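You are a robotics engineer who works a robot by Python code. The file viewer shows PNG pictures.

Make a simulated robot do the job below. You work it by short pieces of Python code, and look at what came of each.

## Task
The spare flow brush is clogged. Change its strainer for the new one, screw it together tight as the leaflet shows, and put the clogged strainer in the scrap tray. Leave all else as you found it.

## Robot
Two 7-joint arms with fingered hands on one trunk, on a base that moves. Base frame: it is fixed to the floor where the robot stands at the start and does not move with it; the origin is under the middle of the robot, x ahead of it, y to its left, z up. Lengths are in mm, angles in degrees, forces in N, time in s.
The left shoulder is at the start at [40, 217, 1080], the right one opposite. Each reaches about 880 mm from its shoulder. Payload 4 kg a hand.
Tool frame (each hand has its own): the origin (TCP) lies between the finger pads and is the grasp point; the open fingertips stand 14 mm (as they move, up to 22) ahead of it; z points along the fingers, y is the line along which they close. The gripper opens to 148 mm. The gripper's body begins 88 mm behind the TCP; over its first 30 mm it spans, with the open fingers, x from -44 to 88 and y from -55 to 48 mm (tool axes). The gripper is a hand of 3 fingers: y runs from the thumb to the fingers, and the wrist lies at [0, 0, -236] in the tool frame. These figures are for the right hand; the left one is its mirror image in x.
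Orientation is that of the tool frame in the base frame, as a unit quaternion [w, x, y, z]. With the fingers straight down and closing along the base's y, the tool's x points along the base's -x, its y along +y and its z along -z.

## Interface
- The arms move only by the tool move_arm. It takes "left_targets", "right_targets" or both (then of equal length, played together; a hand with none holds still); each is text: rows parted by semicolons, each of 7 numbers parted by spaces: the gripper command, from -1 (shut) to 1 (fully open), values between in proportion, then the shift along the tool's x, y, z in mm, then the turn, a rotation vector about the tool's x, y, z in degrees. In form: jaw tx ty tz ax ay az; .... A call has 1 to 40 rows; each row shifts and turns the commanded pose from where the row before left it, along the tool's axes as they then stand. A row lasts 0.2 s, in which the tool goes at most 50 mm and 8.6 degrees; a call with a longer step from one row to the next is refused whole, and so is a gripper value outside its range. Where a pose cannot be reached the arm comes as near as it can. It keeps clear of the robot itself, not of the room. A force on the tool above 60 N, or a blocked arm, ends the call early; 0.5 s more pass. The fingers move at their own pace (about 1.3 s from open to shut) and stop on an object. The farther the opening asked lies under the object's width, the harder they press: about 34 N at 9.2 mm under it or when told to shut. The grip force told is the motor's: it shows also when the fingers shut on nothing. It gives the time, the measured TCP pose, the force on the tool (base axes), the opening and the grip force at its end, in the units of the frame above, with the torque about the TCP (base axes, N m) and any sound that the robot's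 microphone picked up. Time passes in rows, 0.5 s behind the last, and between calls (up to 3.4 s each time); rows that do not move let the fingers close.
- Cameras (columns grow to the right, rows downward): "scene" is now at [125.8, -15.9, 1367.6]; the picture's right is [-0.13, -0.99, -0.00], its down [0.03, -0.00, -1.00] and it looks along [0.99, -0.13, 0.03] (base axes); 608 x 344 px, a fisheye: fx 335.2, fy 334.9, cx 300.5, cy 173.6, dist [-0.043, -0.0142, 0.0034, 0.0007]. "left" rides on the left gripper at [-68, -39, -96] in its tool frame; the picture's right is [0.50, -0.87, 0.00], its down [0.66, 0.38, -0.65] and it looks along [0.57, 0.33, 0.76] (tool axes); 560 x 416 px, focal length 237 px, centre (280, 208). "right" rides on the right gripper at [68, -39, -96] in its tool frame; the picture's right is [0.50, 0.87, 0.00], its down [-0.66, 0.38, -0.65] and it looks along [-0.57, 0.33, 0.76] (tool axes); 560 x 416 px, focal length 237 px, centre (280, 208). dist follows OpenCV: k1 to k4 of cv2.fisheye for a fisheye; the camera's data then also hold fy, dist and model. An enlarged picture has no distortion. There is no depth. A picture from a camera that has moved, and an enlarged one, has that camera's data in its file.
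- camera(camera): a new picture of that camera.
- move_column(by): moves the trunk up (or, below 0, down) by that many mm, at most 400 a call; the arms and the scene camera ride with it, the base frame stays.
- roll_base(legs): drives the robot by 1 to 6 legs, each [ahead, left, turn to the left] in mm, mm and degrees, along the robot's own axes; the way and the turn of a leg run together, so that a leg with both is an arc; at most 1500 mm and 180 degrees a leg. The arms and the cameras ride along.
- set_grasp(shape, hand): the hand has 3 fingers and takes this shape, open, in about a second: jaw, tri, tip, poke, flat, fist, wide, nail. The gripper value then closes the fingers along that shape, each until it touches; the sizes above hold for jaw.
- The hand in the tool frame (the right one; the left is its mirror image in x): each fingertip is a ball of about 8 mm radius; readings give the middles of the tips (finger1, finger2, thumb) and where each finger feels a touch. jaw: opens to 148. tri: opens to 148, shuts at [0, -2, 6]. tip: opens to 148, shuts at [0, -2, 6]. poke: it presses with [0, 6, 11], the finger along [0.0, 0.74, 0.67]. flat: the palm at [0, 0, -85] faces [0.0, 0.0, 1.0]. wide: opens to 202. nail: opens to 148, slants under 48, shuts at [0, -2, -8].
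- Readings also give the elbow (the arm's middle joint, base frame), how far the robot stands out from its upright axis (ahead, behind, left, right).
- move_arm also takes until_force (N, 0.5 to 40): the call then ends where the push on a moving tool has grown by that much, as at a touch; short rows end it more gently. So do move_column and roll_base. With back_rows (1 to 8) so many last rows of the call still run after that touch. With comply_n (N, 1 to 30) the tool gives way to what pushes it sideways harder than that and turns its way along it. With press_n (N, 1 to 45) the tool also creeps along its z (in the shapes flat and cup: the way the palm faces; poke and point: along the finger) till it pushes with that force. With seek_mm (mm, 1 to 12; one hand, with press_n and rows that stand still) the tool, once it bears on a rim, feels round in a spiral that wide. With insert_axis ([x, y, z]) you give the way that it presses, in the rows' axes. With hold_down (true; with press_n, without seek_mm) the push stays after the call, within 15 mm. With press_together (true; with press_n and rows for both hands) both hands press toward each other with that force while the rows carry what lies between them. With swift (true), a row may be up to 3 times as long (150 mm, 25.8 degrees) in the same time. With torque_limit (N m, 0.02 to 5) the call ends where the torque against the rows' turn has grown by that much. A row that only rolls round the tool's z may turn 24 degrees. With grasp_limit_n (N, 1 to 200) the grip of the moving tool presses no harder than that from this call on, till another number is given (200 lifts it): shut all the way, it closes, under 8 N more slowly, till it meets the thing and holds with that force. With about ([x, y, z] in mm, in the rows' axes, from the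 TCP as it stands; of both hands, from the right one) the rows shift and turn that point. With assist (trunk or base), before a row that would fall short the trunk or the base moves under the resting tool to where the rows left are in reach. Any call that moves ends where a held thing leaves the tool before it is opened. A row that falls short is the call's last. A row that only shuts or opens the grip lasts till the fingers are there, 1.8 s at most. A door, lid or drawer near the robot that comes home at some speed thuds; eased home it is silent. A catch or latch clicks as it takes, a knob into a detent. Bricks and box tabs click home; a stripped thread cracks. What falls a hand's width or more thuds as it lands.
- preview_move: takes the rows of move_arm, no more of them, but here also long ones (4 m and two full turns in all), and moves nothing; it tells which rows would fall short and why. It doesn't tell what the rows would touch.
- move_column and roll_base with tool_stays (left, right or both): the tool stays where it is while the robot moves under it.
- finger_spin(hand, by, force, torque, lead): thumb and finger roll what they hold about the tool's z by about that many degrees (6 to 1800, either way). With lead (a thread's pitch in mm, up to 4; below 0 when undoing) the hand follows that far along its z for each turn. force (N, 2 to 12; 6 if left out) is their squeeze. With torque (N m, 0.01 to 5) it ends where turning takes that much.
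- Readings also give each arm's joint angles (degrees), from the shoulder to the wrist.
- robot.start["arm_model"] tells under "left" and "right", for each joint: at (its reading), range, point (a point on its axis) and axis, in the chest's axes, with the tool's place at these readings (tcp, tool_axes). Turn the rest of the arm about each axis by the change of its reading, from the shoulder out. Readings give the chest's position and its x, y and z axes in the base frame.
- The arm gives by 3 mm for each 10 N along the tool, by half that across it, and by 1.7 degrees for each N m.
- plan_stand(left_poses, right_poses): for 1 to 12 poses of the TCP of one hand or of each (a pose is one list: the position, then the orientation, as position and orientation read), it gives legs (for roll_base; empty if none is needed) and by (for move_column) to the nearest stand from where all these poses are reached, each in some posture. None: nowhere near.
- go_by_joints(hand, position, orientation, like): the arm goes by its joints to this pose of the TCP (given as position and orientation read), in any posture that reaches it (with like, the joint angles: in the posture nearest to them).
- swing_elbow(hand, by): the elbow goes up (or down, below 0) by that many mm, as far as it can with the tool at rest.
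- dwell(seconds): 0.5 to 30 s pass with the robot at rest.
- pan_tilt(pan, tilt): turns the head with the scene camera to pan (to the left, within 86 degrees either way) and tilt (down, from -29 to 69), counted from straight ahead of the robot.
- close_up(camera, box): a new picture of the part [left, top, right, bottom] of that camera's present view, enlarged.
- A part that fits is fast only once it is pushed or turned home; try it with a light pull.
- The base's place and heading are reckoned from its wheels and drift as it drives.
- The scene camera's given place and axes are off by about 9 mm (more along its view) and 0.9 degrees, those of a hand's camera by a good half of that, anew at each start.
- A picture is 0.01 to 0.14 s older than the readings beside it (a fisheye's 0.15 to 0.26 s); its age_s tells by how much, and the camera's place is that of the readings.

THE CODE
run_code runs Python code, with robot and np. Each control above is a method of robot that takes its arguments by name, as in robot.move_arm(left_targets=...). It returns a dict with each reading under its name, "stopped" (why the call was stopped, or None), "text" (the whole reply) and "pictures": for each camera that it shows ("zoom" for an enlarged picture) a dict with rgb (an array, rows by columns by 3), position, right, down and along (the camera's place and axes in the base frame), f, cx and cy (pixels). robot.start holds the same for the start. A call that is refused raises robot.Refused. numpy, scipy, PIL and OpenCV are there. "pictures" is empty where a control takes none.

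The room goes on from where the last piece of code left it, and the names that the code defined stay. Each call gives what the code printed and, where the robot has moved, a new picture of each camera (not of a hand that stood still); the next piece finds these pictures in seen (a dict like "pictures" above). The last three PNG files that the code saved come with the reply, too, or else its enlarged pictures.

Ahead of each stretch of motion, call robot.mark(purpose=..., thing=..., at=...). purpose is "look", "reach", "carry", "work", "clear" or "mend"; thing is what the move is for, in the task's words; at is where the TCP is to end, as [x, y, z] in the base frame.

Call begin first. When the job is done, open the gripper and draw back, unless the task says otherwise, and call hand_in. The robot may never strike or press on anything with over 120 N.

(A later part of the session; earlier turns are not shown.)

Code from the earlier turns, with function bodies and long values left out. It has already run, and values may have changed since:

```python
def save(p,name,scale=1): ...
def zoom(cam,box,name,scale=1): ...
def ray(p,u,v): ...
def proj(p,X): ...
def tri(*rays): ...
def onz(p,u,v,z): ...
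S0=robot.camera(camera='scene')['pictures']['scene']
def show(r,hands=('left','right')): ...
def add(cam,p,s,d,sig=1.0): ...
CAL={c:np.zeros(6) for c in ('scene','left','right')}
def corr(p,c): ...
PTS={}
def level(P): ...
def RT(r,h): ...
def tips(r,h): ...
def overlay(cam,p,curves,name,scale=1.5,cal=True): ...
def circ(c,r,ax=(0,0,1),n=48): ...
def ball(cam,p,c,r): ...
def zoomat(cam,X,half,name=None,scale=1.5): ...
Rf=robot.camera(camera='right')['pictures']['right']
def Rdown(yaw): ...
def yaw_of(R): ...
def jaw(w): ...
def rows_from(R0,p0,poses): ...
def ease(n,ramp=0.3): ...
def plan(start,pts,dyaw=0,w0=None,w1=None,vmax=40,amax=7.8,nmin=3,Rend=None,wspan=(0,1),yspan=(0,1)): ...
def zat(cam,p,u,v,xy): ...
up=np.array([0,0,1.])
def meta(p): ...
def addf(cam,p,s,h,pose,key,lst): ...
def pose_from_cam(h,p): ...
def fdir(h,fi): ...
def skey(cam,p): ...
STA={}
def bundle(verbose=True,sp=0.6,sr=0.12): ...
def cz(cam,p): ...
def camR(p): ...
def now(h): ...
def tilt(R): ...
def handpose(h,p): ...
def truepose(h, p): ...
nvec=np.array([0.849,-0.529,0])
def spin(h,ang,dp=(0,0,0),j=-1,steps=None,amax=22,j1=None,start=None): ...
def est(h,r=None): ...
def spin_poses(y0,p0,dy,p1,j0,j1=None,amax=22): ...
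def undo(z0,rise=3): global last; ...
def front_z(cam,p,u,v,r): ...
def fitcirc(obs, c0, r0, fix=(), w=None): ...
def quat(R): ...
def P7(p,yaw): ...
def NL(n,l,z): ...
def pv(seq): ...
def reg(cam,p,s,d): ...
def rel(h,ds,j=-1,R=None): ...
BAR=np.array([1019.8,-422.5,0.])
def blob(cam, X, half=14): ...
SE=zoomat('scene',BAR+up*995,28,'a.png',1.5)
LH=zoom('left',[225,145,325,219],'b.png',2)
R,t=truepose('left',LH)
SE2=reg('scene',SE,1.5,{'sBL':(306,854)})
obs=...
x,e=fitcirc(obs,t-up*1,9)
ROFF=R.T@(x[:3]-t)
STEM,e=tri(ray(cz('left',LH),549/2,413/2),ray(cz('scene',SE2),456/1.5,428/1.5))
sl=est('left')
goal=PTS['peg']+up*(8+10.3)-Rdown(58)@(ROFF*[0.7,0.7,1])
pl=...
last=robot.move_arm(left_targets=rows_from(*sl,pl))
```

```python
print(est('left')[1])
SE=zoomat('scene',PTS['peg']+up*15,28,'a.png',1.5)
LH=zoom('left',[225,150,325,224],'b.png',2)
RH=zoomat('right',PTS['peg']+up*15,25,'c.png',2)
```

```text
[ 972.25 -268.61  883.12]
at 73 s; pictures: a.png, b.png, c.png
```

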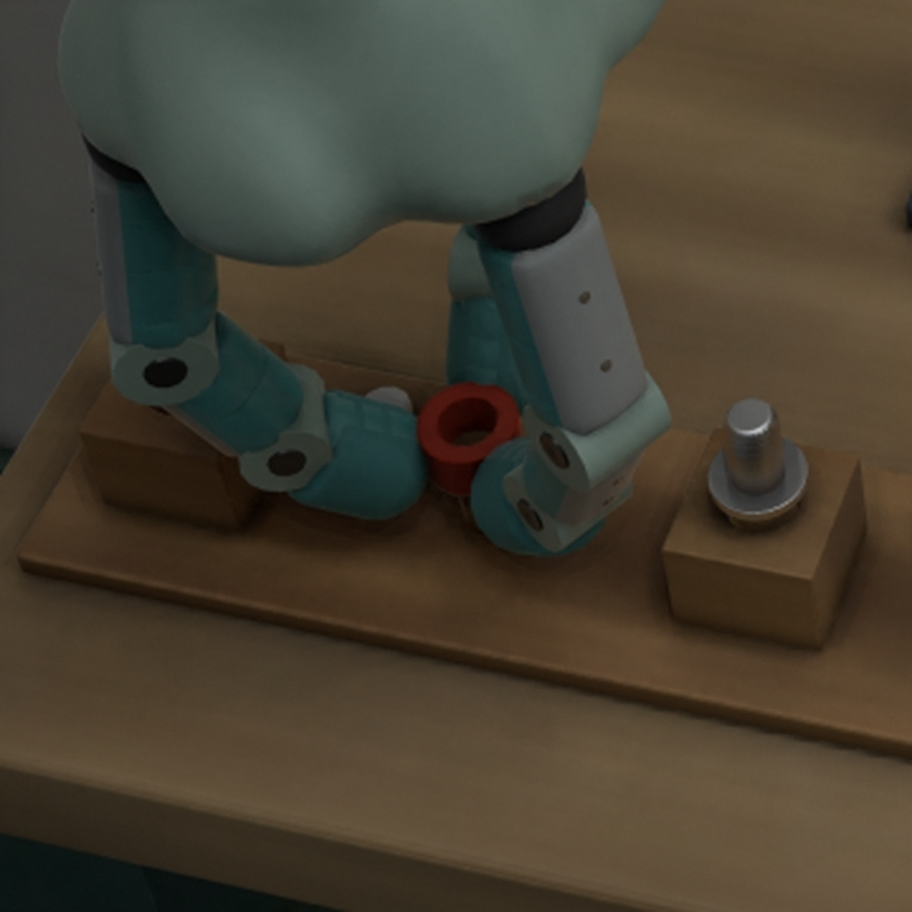

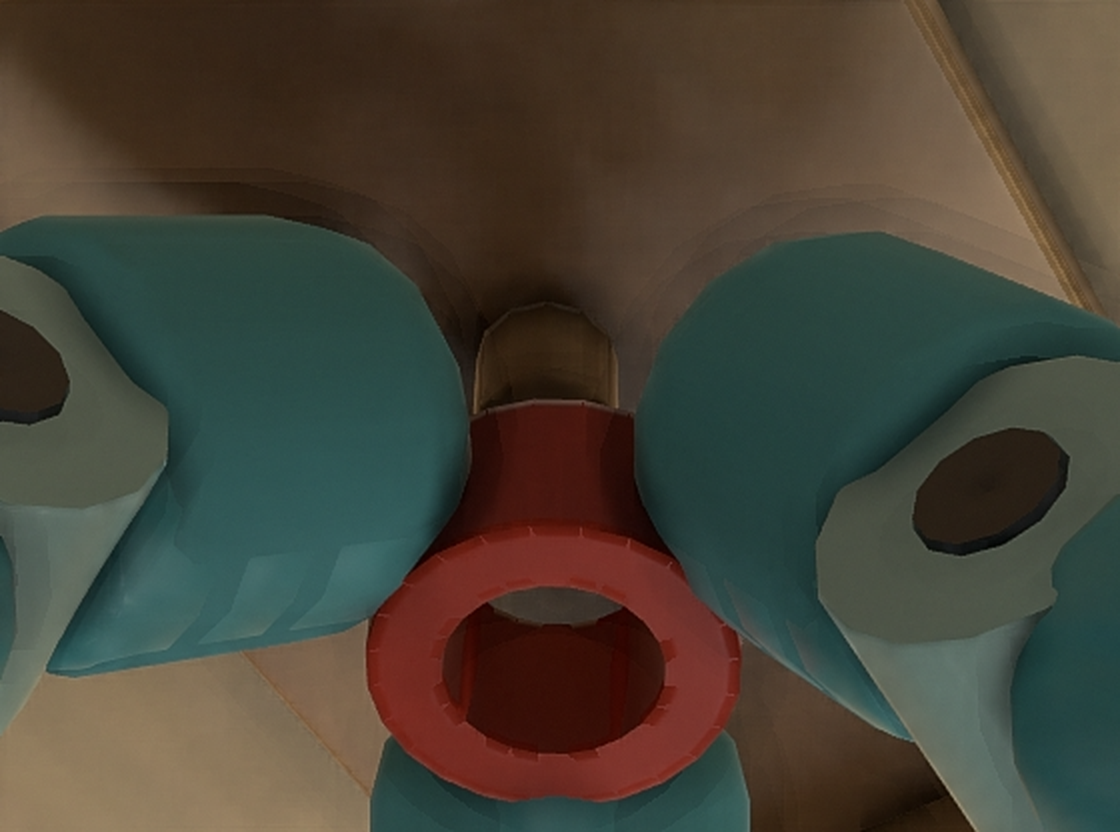

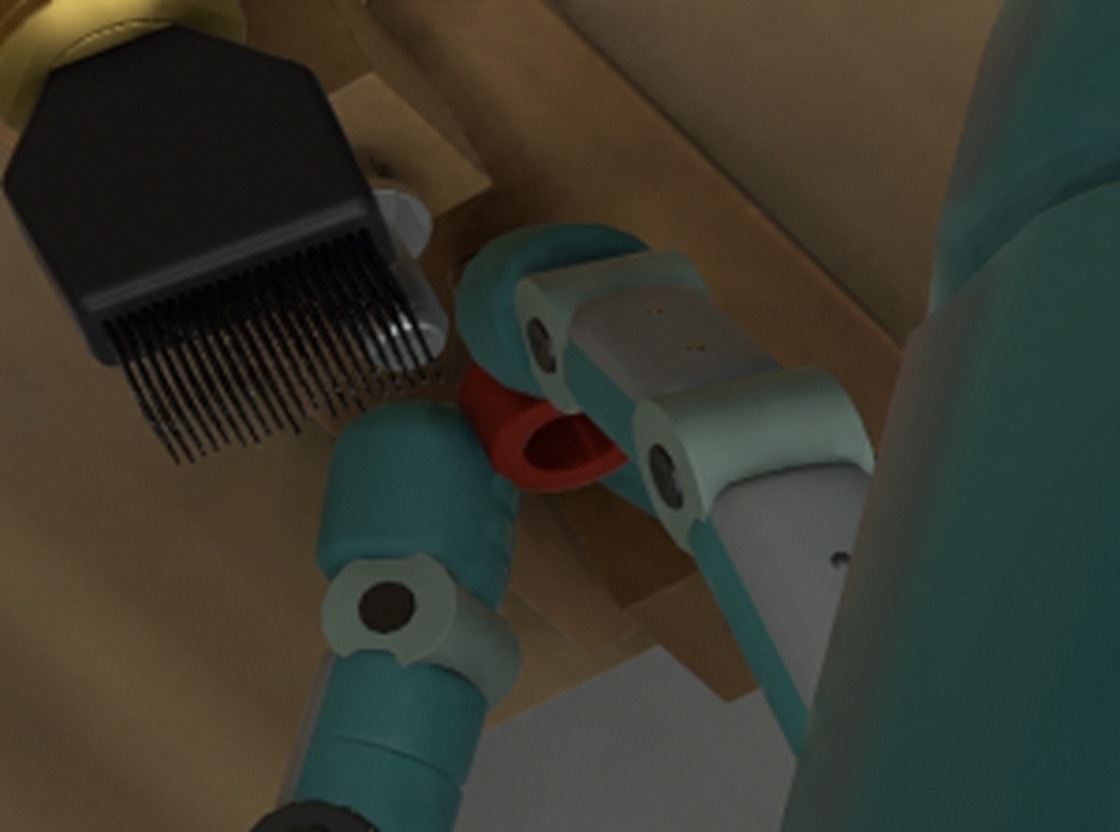

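```python
for n in ('sFL','bL','sFR'):
    p,c,pr_,a=blob('left',PTS[n],18);print(n,c-pr_,a);add('left',p,1,{n:c},sig=4)
det=bundle(verbose=False,sp=0.7,sr=0.08);print(CAL['left'],STA[skey('left',LH)])
R,t=truepose('left',LH);print('hand',t)
SE2=reg('scene',SE,1.5,{'new':(749,416)})
obs=[('left',LH,2,[(367,660),(741,660),(553,525),(430,560),(675,558),(440,780),(668,780)]),('scene',SE2,1.5,[(418,424),(521,422),(468,383),(462,462)])]
x,e=fitcirc(obs,t-up*1,9);print('ring top',x,e,'tool',R.T@(x[:3]-t))
xb,e=fitcirc([('left',LH,2,[(553,400),(500,403),(605,404)]),('scene',SE2,1.5,[(440,490),(462,496)])],x[:3]-up*10.3,x[3],fix=(2,3));print('bottom',xb,e)
g,e=fitcirc([('left',LH,2,[(484,330),(513,308),(547,302),(582,309),(609,334)])],PTS['peg']-up*7,4,fix=(2,));print('peg foot',g,e,PTS['peg'])
```

```text
sFL [-33.83 -22.49] 1.1103945855131
bL [-6.12 -4.61] 1.2957334031332473
sFR [ -8.76 -14.45] 1.076099855204731
chi2 58.9 dof 119
[ 2.69 -3.77 -3.85  0.33  0.16 -0.1 ] [ 0.22  0.35 -0.52  0.02 -0.02  0.04]
hand [ 972.33 -268.52  883.47]
scene shift px [[0.7, -3.0]]
ring top [ 970.57 -269.57  881.79    9.2 ] 0.23 tool [1.82 0.94 1.69]
bottom [ 970.69 -269.69  871.49    9.2 ] 0.28
peg foot [ 970.15 -268.79  854.88    4.07] 0.05 [ 970.2  -268.72  861.88]
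at 73 s; pictures: 214_zoom.png, 216_zoom.png, 218_zoom.png
```

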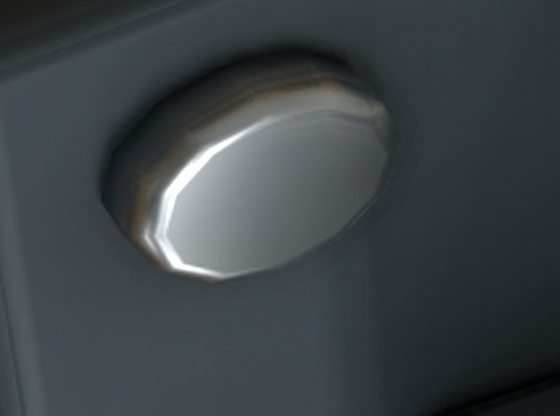

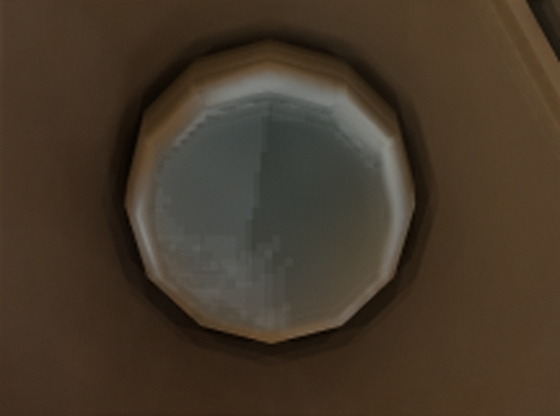

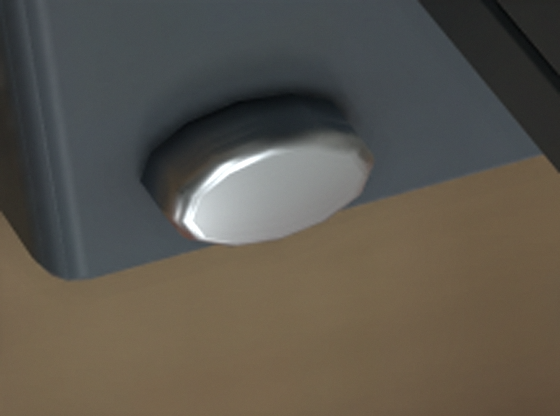

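```python
t0=est('left')[1]
last=robot.move_arm(left_targets=rel('left',[[-0.5,0.9,-3],-up*3.5,-up*3,-up*2.5,-up*2,-up*1.5]),until_force=2);show(last,['left'])
print(est('left')[1]-t0)
```

```text
t 74.8 stopped stopped in row 6 (left hand): the force on the tool changed by as much as was asked; the commanded pose now lies on the row's line, as far along as the tool got
left pos [ 971.8 -267.6  871. ] q [-0.002, -0.484, 0.875, -0.001] F [-0.5, -0.7, 0.9] T [-0.02, 0.01, -0.02] w 15.0 g 7.8
   j [91.2, 34.3, -101.2, 99.1, -119.1, 94.6, 23.7] elbow [912.9, 5.1, 1161.7] tips [[-11.5, 6.3, 4.7], [14.0, 7.0, 5.2], [-0.1, -14.0, 5.0]]
   left_touch: [[-6.2, 6.6, 5.9], [8.4, 5.7, 4.5], [0.9, -9.7, 6.3]]
   left joints allow a turn about the tool's z of: [200.0, -180.0]
   robot x, y, heading: [441.9, -248.6, -19.7]
   chest position: [445.4, -251.7, 1160.2]
   stopped in row 6 (left hand): the force on the tool changed by as much as was asked; the commanded pose now lies on the row's line, as far along as the tool got
[ -0.71   2.41 -12.35]
at 75 s; pictures: scene, left
```

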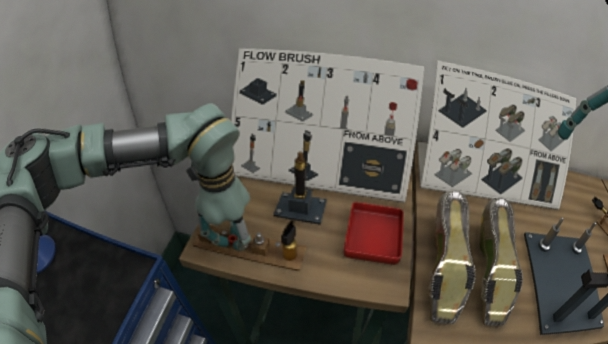

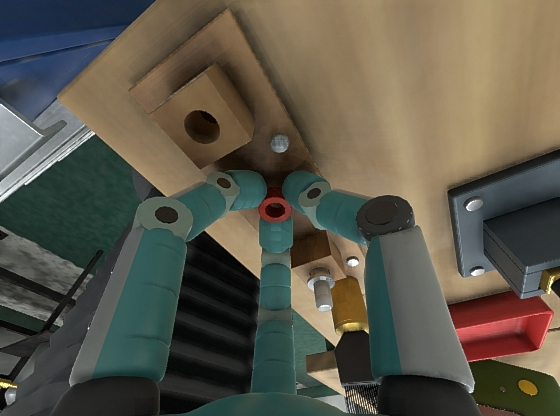

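```python
SE=zoomat('scene',PTS['peg']+up*15,28,'a.png',1.5)
LH=zoom('left',[225,150,325,224],'b.png',2)
```

```text
at 75 s; pictures: a.png, b.png
```

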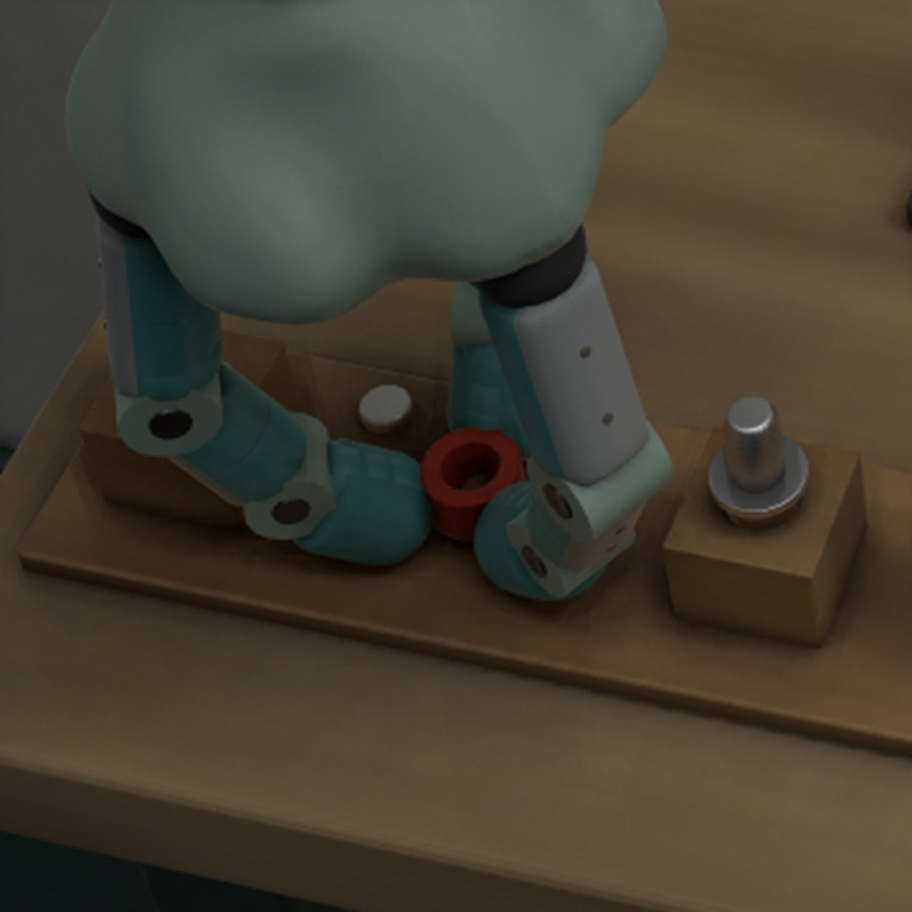

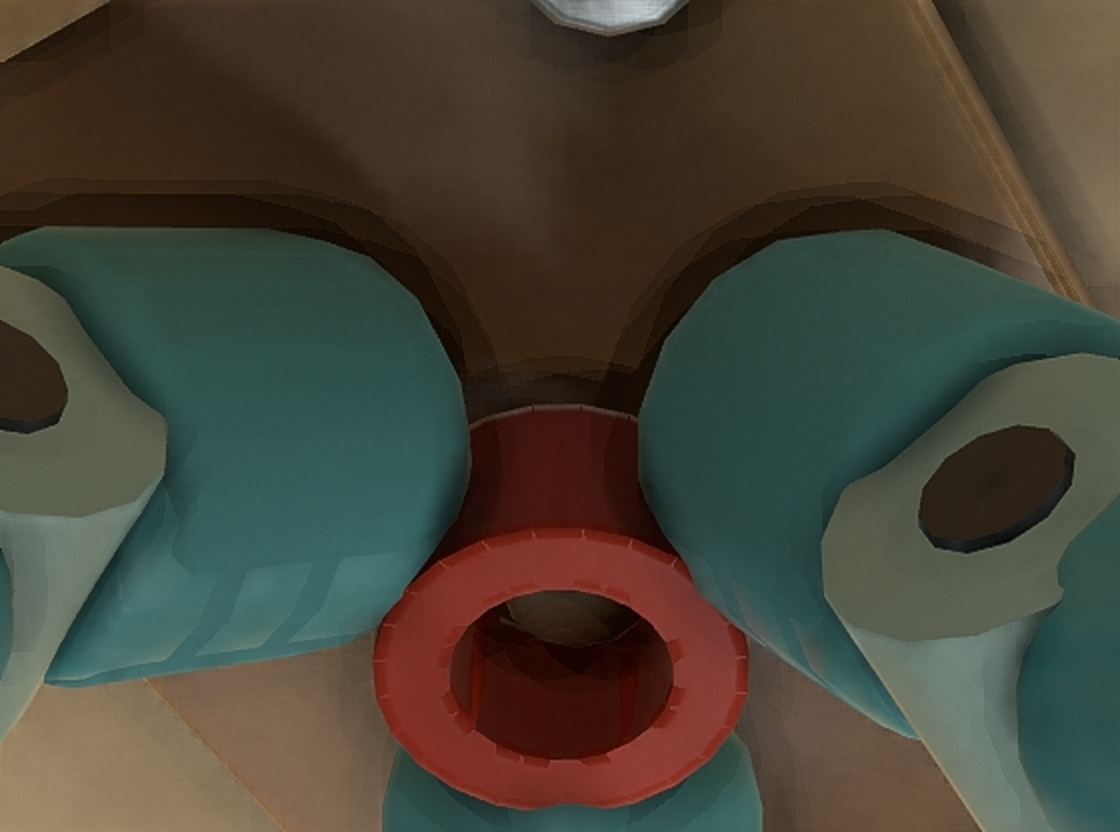

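```python
RINGPUT=est('left')
robot.mark(purpose="reach", thing="the clogged strainer", at=[1022.4,-423,998])
sl=est('left');p=sl[1]
BAR=np.array([1022.3,-423.0,0.])
pl=[(sl[0],p+up*0.5,jaw(24))]+plan((sl[0],p+up*0.5),[p+up*30,p+up*62,[982,-300,1000],[1005,-375,1030],BAR+up*1020],dyaw=80-yaw_of(sl[0]),w0=24,w1=24,vmax=34,yspan=(0.3,1))
print(len(pl))
last=robot.move_arm(left_targets=rows_from(*sl,pl));show(last,['left'])
```

```text
12
t 78.5 stopped None
left pos [1023.5 -420.8 1019.4] q [0.001, -0.644, 0.765, 0.002] F [1.0, 0.4, 0.4] T [0.02, -0.04, 0.0] w 24.8 g 0.1
   j [104.1, 5.7, -99.7, 55.4, -110.2, 111.3, 22.1] elbow [888.9, -170.3, 1241.5] tips [[-16.7, 10.1, 5.9], [16.9, 9.3, 5.7], [0.1, -19.5, 6.2]]
   left joints allow a turn about the tool's z of: [190.0, -170.0]
   robot x, y, heading: [441.9, -248.6, -19.7]
   chest position: [444.0, -252.1, 1158.3]
at 79 s; pictures: scene, left
```

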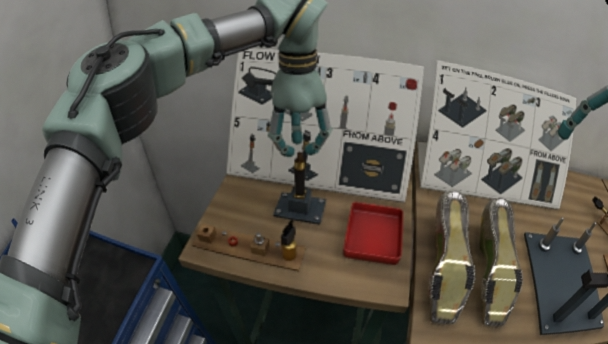

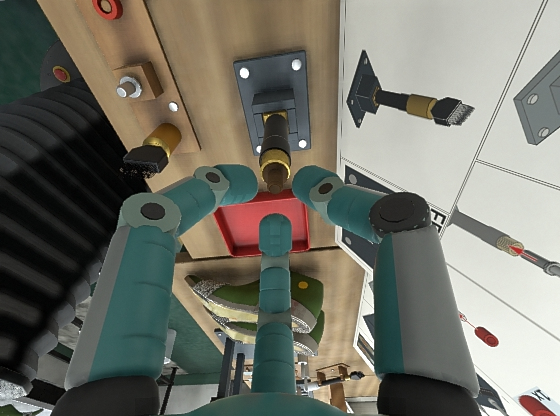

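```python
print(est('left')[1])
SP=zoomat('scene',PTS['peg']+up*15,28,'c.png',1.5)
SE=zoomat('scene',BAR+up*995,28,'a.png',1.5)
LH=zoom('left',[225,145,325,219],'b.png',2)
R,t=handpose('left',LH)
overlay('left',LH,[circ(BAR+up*999.1,3.6),circ(BAR+up*982.5,8.8)],'b.png',2)
```

```text
[1023.58 -421.12 1019.42]
at 79 s; pictures: c.png, a.png, b.png
```

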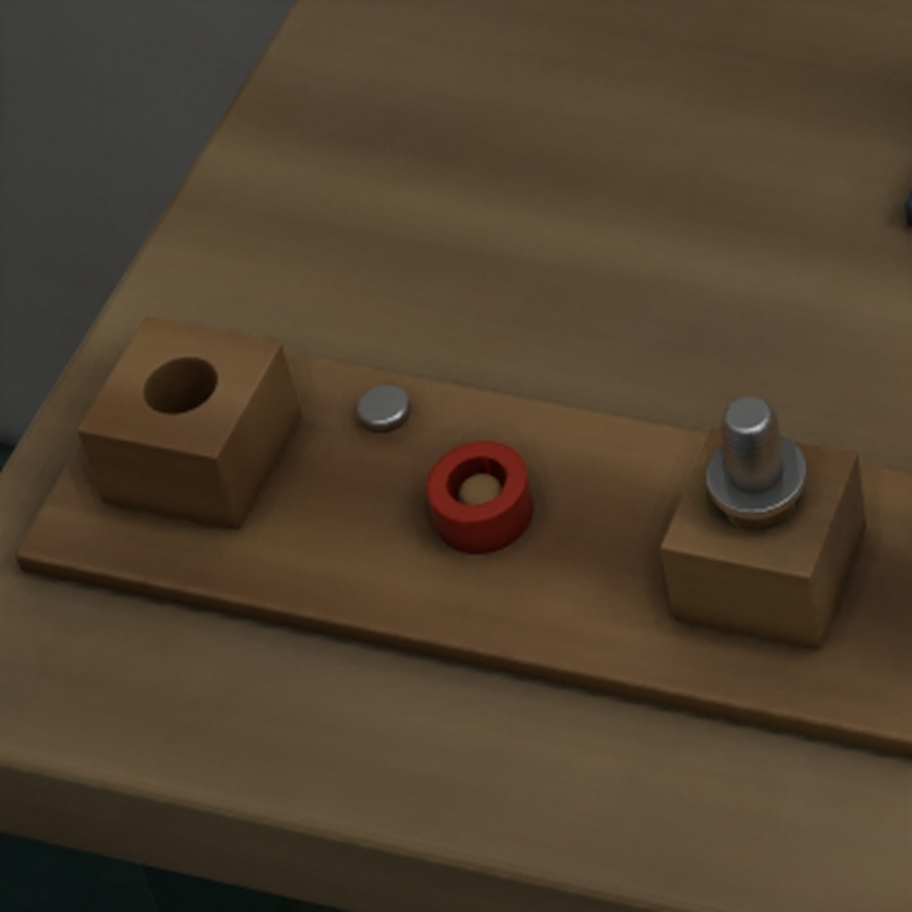

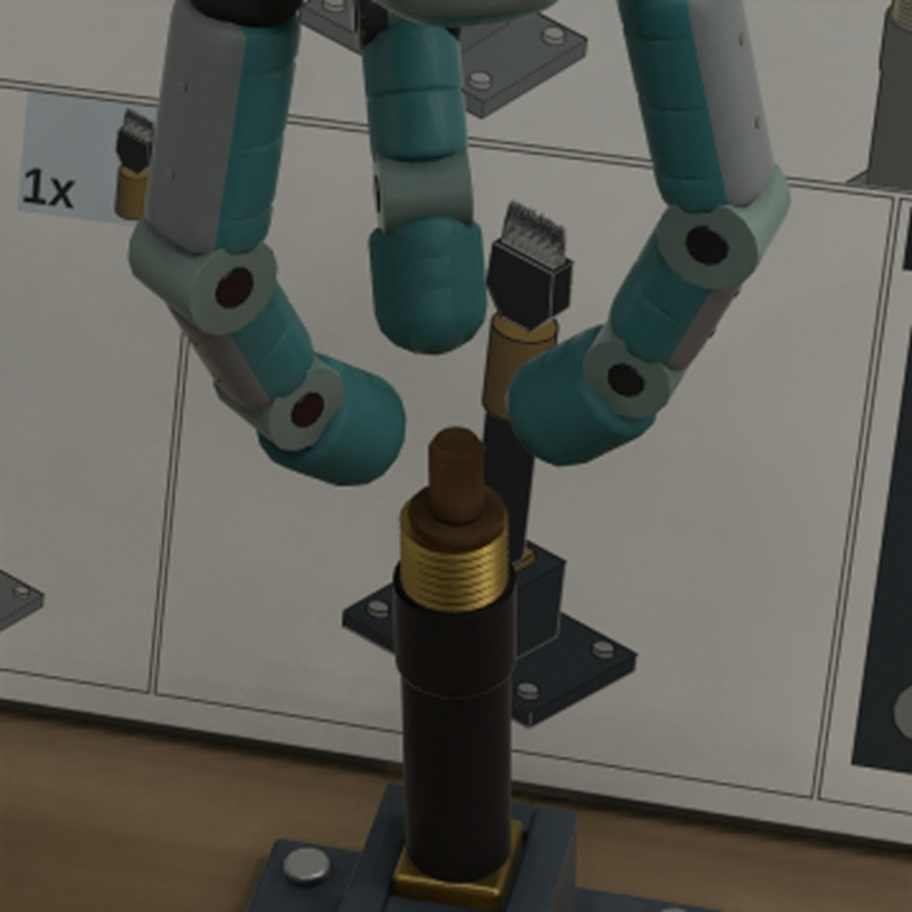

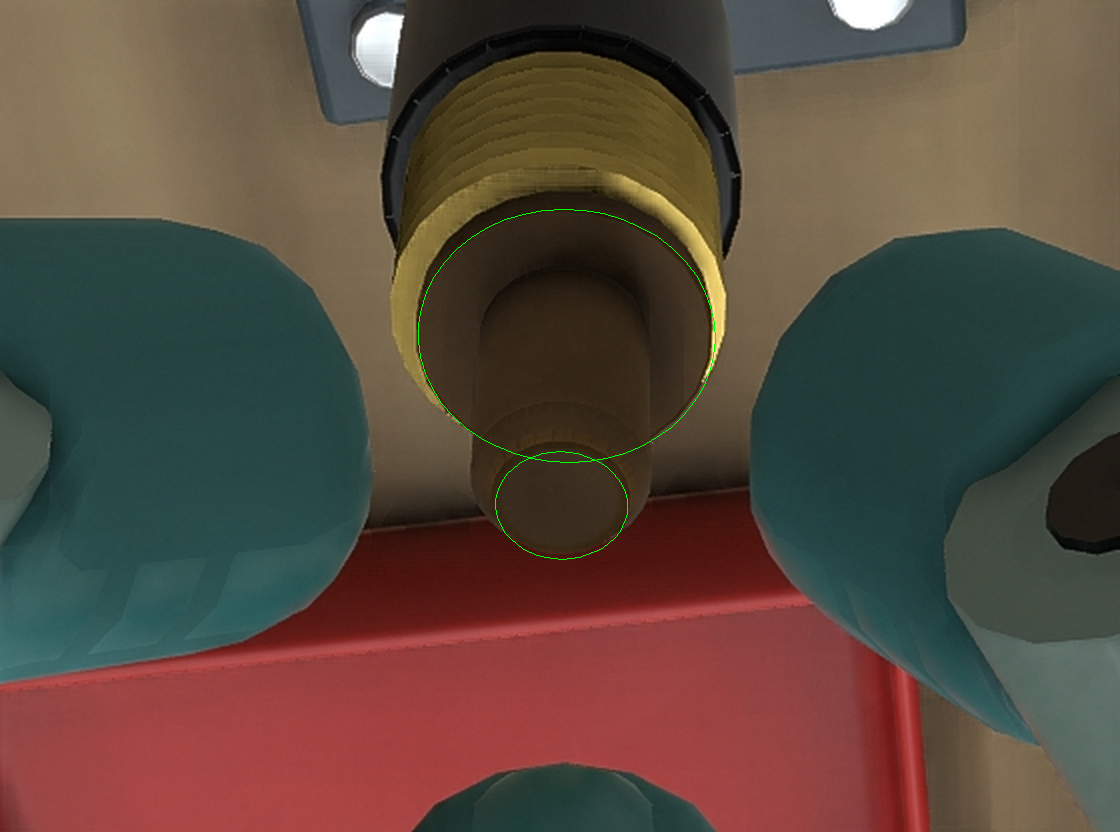

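```python
d=np.array([-0.6,-1.0,-21.2]);s=np.diff(np.r_[0,ease(4)])
last=robot.move_arm(left_targets=rel('left',[d*a for a in s]+[[0,0,0]]*3,j=[jaw(23),jaw(22),jaw(20),jaw(18),-1,-1,-1]),grasp_limit_n=8);show(last,['left'])
print(est('left')[1])
```

```text
t 81.0 stopped None
left pos [1022.  -424.   998.4] q [0.001, -0.644, 0.765, 0.001] F [0.7, 1.3, 0.5] T [0.07, 0.05, 0.03] w 7.6 g 7.2
   j [102.0, 5.9, -99.5, 56.6, -110.7, 109.2, 24.2] elbow [893.2, -169.2, 1232.8] tips [[-11.8, 6.7, 5.1], [9.9, 4.5, 4.1], [0.3, -4.4, 5.7]]
   left_mean force: [0.48, -0.03, 0.1]
   left_touch: [[-6.4, 8.2, 10.3], [4.6, 5.8, 4.4], [0.1, 0.9, 4.9]]
   right_mean force: [0.25, -0.15, -0.05]
   left joints allow a turn about the tool's z of: [190.0, -170.0]
   robot x, y, heading: [441.9, -248.6, -19.7]
   chest position: [444.2, -252.2, 1158.3]
[1021.75 -423.92  998.49]
at 81 s; pictures: scene, left
```

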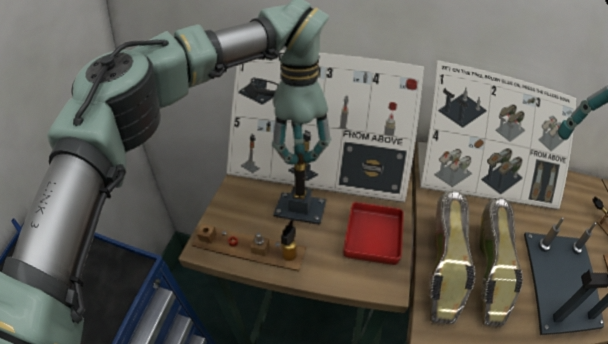

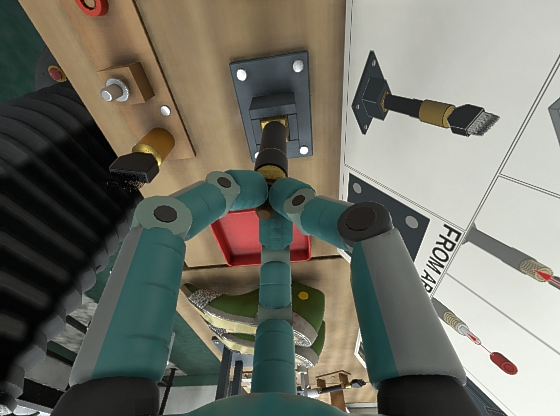

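```python
SE=zoomat('scene',BAR+up*995,28,'a.png',1.5)
LH=zoom('left',[225,145,325,219],'b.png',2)
```

```text
at 81 s; pictures: a.png, b.png
```

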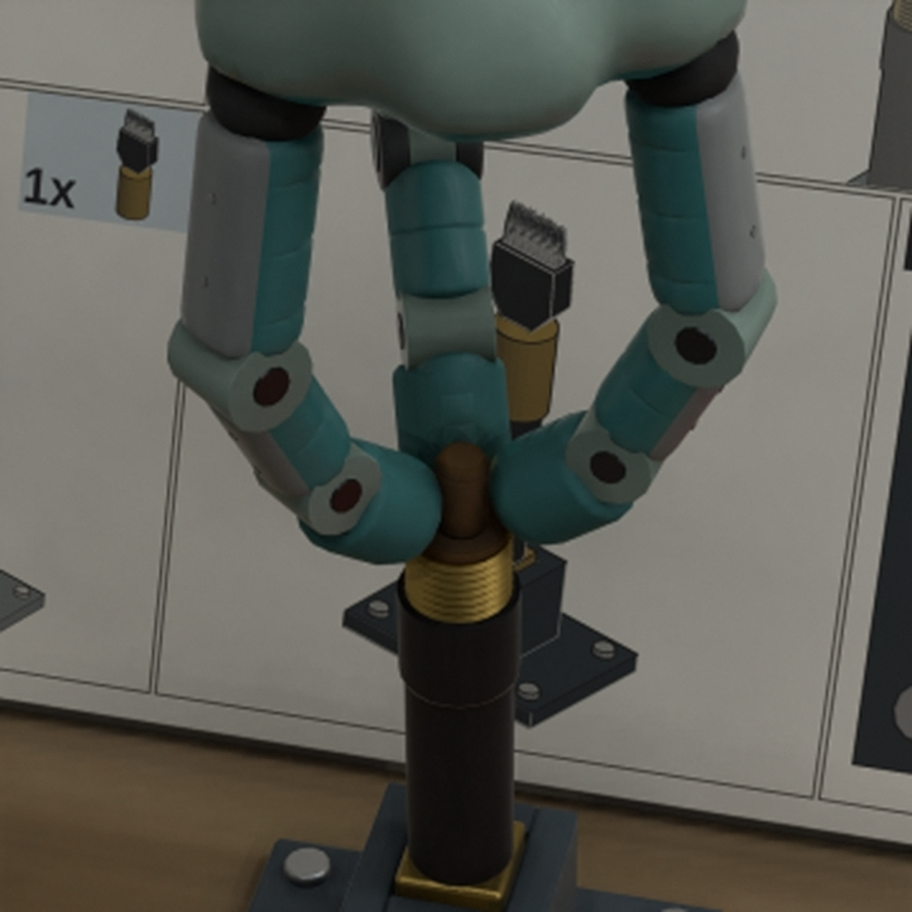

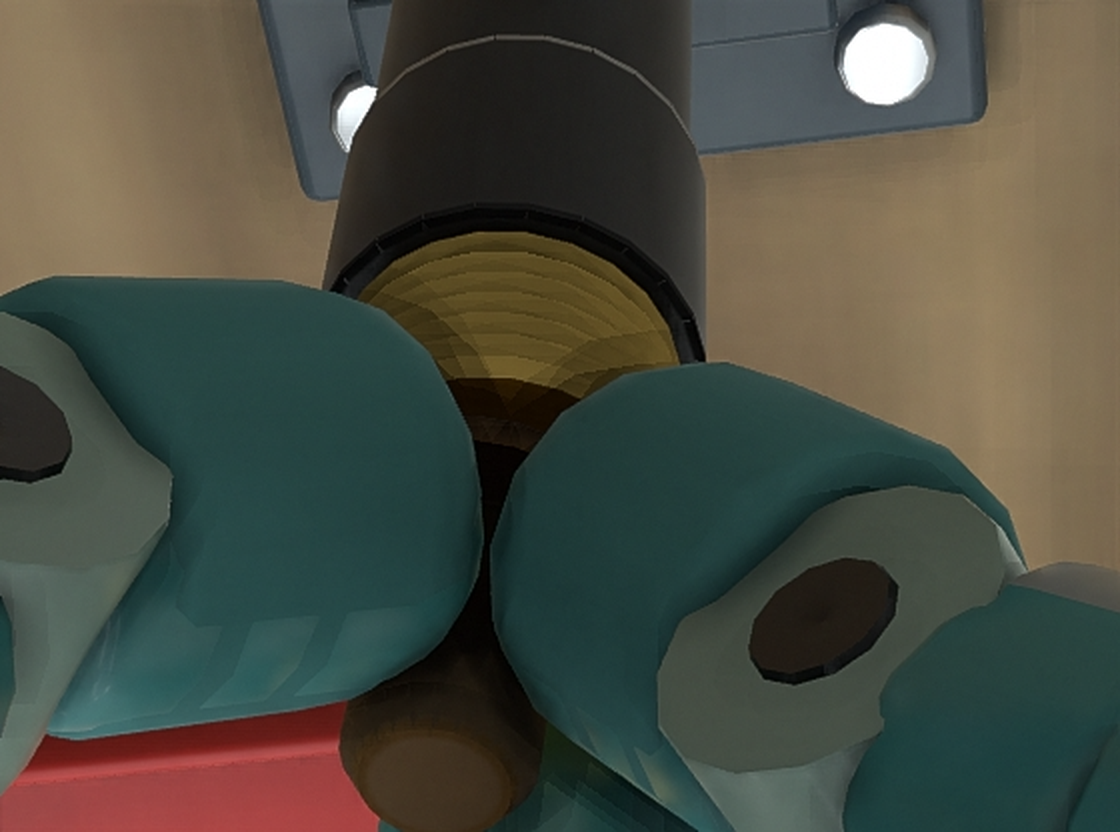

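```python
robot.mark(purpose="mend", thing="the grip on the clogged strainer", at=[1021.5,-423.5,998])
last=robot.move_arm(left_targets=rel('left',[[0,0,0]],j=[jaw(17)]));show(last,['left'])
print(est('left')[1])
```

```text
t 82.2 stopped None
left pos [1021.9 -424.1  998.6] q [0.001, -0.644, 0.765, 0.001] F [0.1, -0.2, 0.3] T [-0.02, 0.0, -0.01] w 12.8 g 0.0
   j [102.0, 5.9, -99.5, 56.6, -110.7, 109.2, 24.2] elbow [893.2, -169.2, 1232.8] tips [[-13.2, 6.8, 5.2], [12.0, 5.2, 3.9], [-0.2, -9.9, 5.0]]
   left_mean force: [0.06, 0.02, -0.24]
   left_touch: [-, -, [-0.1, -1.6, 4.7]]
   right_mean force: [-0.08, 0.09, 0.02]
   left joints allow a turn about the tool's z of: [190.0, -170.0]
   robot x, y, heading: [441.9, -248.6, -19.7]
   chest position: [444.1, -252.2, 1158.3]
[1021.71 -424.03  998.7 ]
at 82 s; pictures: scene, left
```

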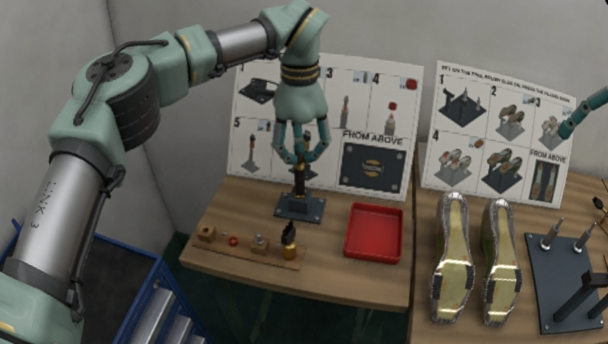

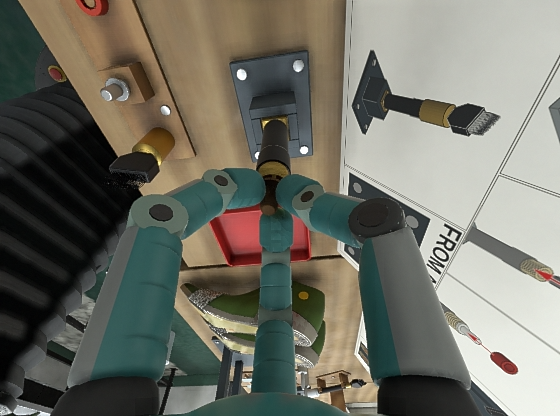

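```python
SE=zoomat('scene',BAR+up*995,28,'a.png',1.5)
LH=zoom('left',[225,165,325,239],'b.png',2)
R,t=handpose('left',LH)
overlay('left',LH,[circ(t+R@np.array([0,0,t[2]-999.1]),3.6),circ(t+R@np.array([0,0,t[2]-982.5]),8.8)],'b.png',2)
```

```text
at 82 s; pictures: a.png, b.png
```

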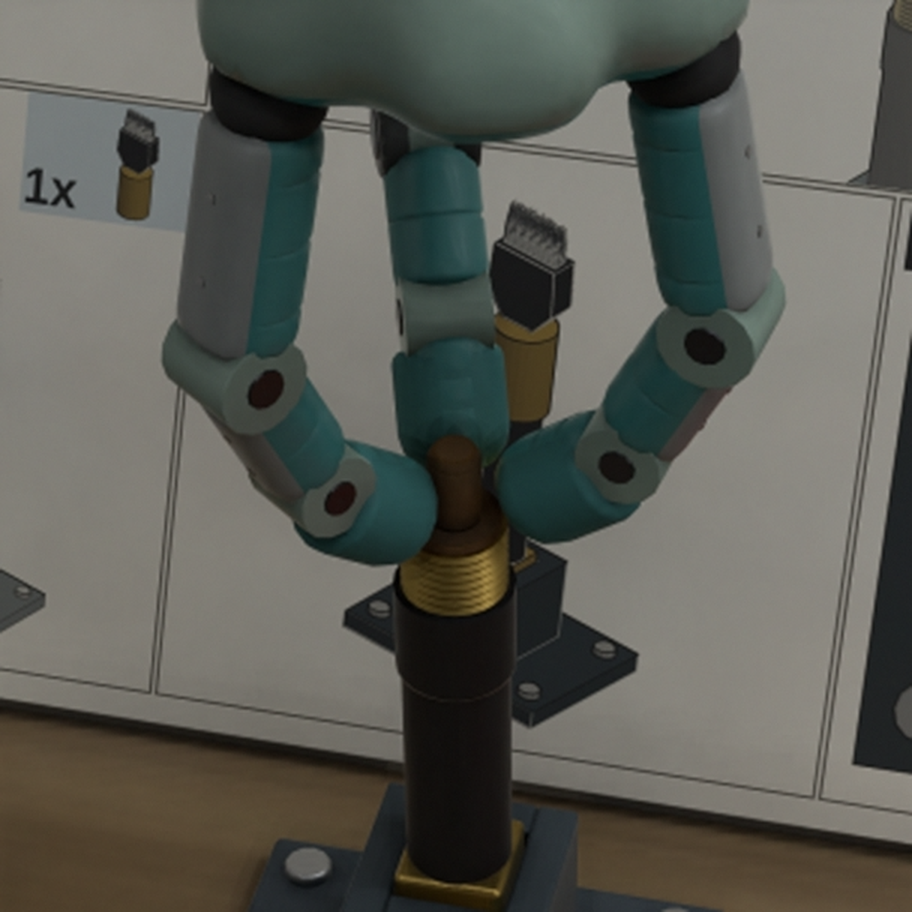

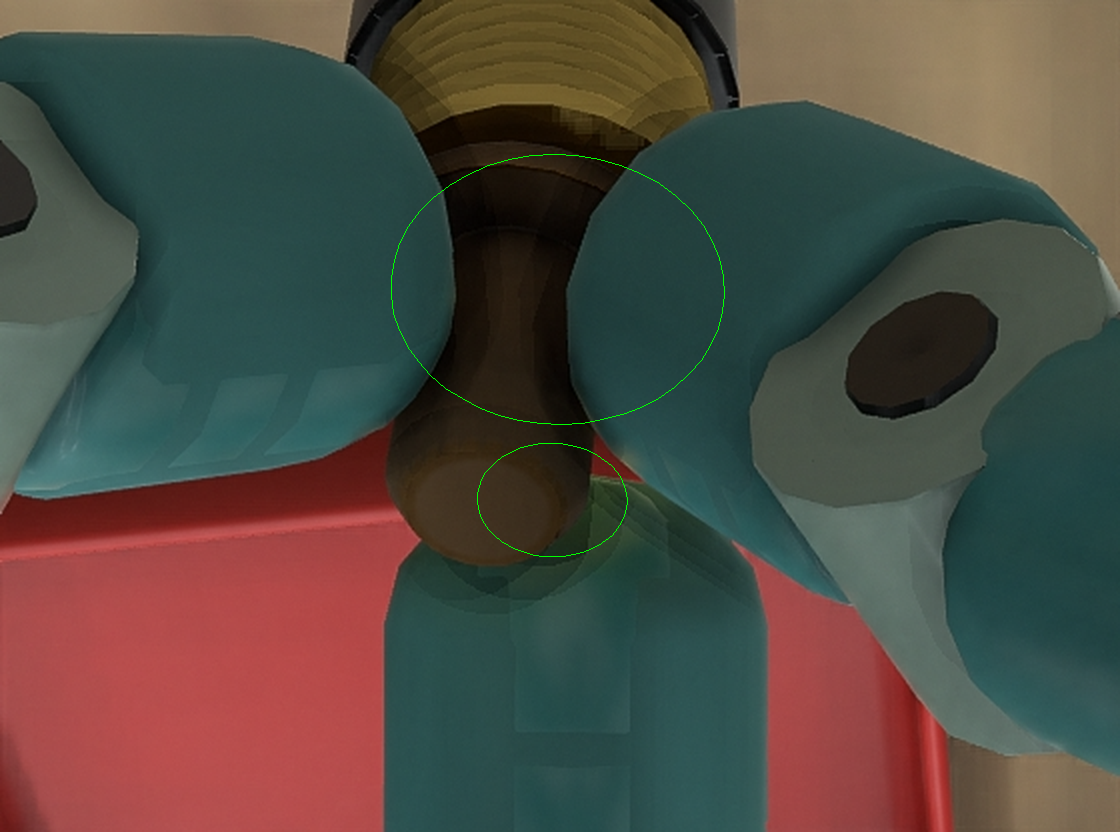

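```python
Sx=seen['scene']
b1=onz(cz('scene',SE),0/1.5,690/1.5,851);b2=onz(cz('scene',SE),912/1.5,806/1.5,851);print('leaflet foot n',b1@nvec,b2@nvec)
tl,e=tri(ray(cz('scene',S0),494/2,121/2),ray(cz('scene',Sx),238,46));print(tl,e,tl@nvec)
tl,e=tri(ray(cz('right',Rf),710/2,760/2),ray(cz('scene',Sx),238,46));print(tl,e,tl@nvec)
print('barrel n',BAR@nvec)
r=robot.dwell(seconds=0.5);show(r,['left'])
```

```text
leaflet foot n 1163.3617713843573 1172.318223571562
[1292.53 -369.77 1122.73] [6.0, 6.0] 1292.9650671945224
[1312.26 -367.64 1117.2 ] [3.5, 3.5] 1308.5851967510644
barrel n 1091.6997
t 82.7 stopped None
left pos [1022.  -424.1  998.6] q [0.001, -0.644, 0.765, 0.001] F [0.9, 0.0, 0.0] T [0.02, 0.0, -0.03] w 12.7 g 0.0
   j [102.0, 5.9, -99.5, 56.6, -110.7, 109.2, 24.2] elbow [893.2, -169.2, 1232.8] tips [[-13.2, 6.8, 5.2], [12.0, 5.2, 3.9], [-0.2, -9.9, 5.0]]
   left_mean force: [0.1, -0.13, 0.16]
   right_mean force: [-0.13, -0.2, -0.2]
   robot x, y, heading: [441.9, -248.6, -19.7]
   chest position: [444.1, -252.2, 1158.3]
at 83 s; pictures: scene
```

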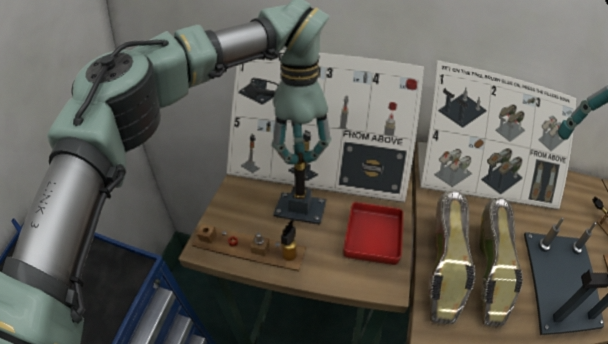

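```python
last=robot.move_arm(left_targets=rel('left',[[0,0,0]],j=[jaw(28)]));show(last,['left'])
print(est('left')[1])
```

```text
t 83.5 stopped None
left pos [1021.9 -424.1  998.5] q [0.001, -0.644, 0.765, 0.001] F [0.9, -1.0, -0.7] T [0.01, -0.01, -0.01] w 27.6 g 0.0
   j [102.0, 5.9, -99.5, 56.6, -110.7, 109.2, 24.2] elbow [893.2, -169.2, 1232.8] tips [[-18.4, 9.5, 5.9], [18.1, 11.3, 5.8], [0.5, -20.3, 6.4]]
   left_mean force: [0.01, 0.17, -0.29]
   right_mean force: [0.02, -0.38, 0.11]
   left joints allow a turn about the tool's z of: [190.0, -170.0]
   robot x, y, heading: [441.9, -248.6, -19.7]
   chest position: [444.1, -252.2, 1158.3]
[1021.65 -424.03  998.6 ]
at 84 s; pictures: scene, left
```

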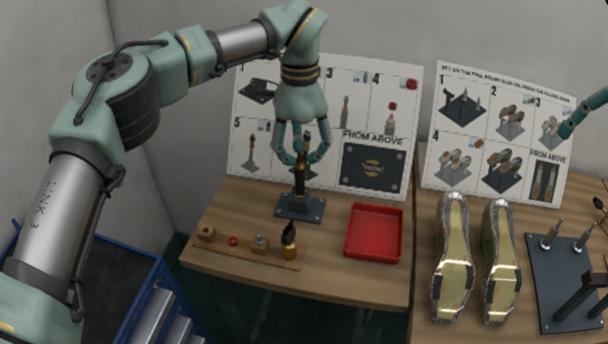

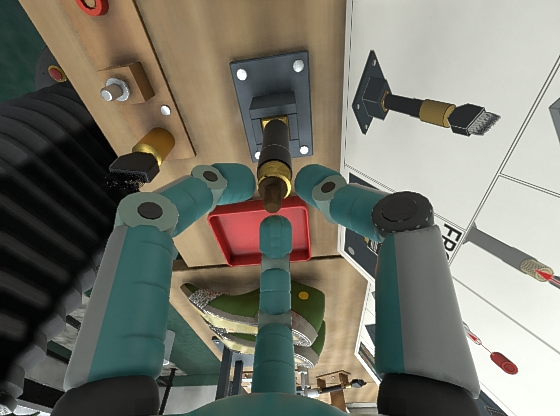

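```python
SE=zoomat('scene',BAR+up*995,28,'a.png',1.5)
LH=zoom('left',[225,165,325,239],'b.png',2)
R,t=handpose('left',LH)
overlay('left',LH,[circ(t+R@np.array([0,0,t[2]-999.1]),3.6),circ(t+R@np.array([0,0,t[2]-982.5]),8.8)],'b.png',2)
```

```text
at 84 s; pictures: a.png, b.png
```

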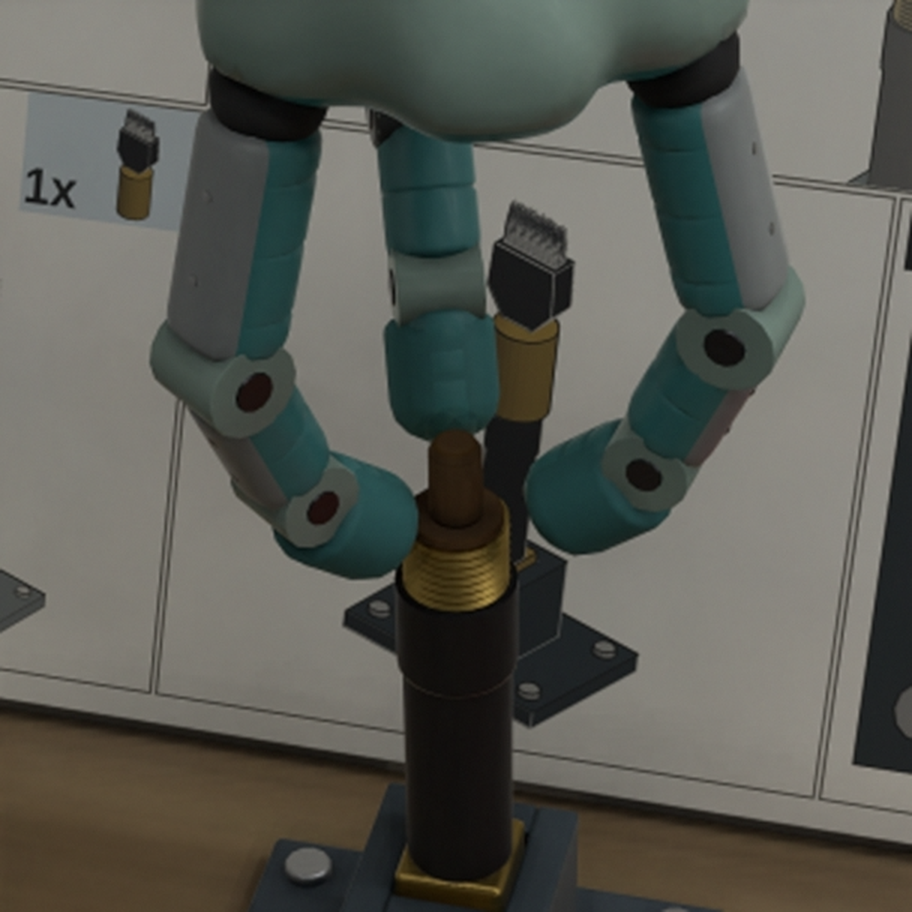

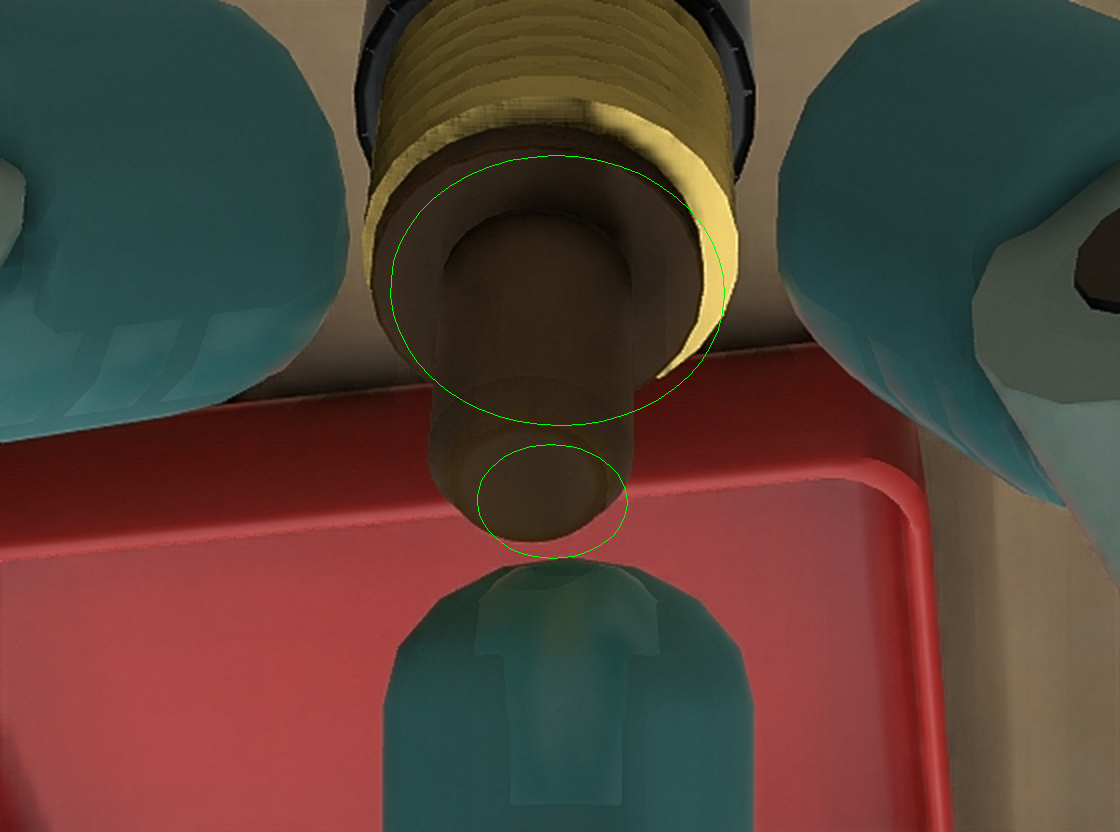

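```python
last=robot.move_arm(left_targets='%.4f -1.8 0.3 -0.7 0 0 0; -1 0 0 0 0 0 0; -1 0 0 0 0 0 0'%jaw(20),grasp_limit_n=4);show(last,['left'])
print(est('left')[1])
```

```text
t 85.2 stopped None
left pos [1022.6 -422.8  999. ] q [0.001, -0.644, 0.765, 0.001] F [0.2, -0.3, 0.1] T [0.0, 0.01, -0.03] w 5.6 g 2.6
   j [102.1, 6.1, -99.5, 56.8, -110.7, 109.3, 24.3] elbow [892.1, -171.0, 1230.6] tips [[-9.7, 5.9, 5.7], [9.5, 5.5, 6.2], [0.3, -10.0, 6.4]]
   left_mean force: [0.14, -0.73, 0.08]
   left_touch: [[-4.7, 2.7, 6.5], [4.1, 3.3, 5.8], [-0.5, -3.7, 5.6]]
   right_mean force: [0.01, 0.09, 0.28]
   left joints allow a turn about the tool's z of: [190.0, -170.0]
   robot x, y, heading: [441.9, -248.6, -19.7]
   chest position: [444.2, -252.2, 1158.3]
[1022.27 -422.63  999.69]
at 85 s; pictures: scene, left
```

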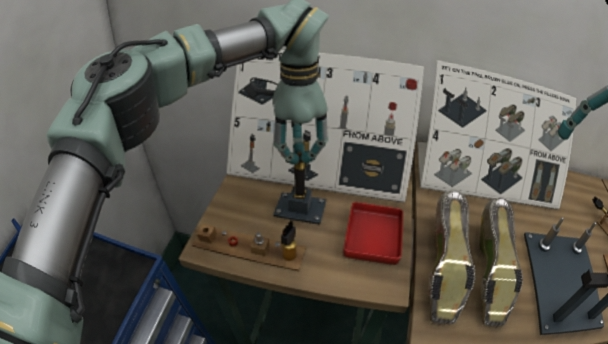

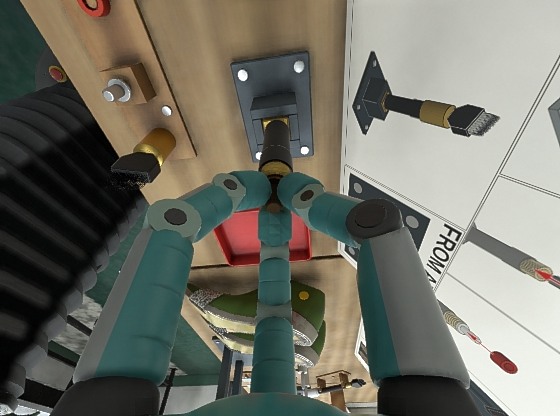

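```python
SE=zoomat('scene',BAR+up*995,28,'a.png',1.5)
LH=zoom('left',[225,165,325,239],'b.png',2)
R,t=handpose('left',LH)
overlay('left',LH,[circ(t+R@np.array([0,0,t[2]-999.1]),3.6),circ(t+R@np.array([0,0,t[2]-982.5]),8.8)],'b.png',2)
```

```text
at 85 s; pictures: a.png, b.png
```

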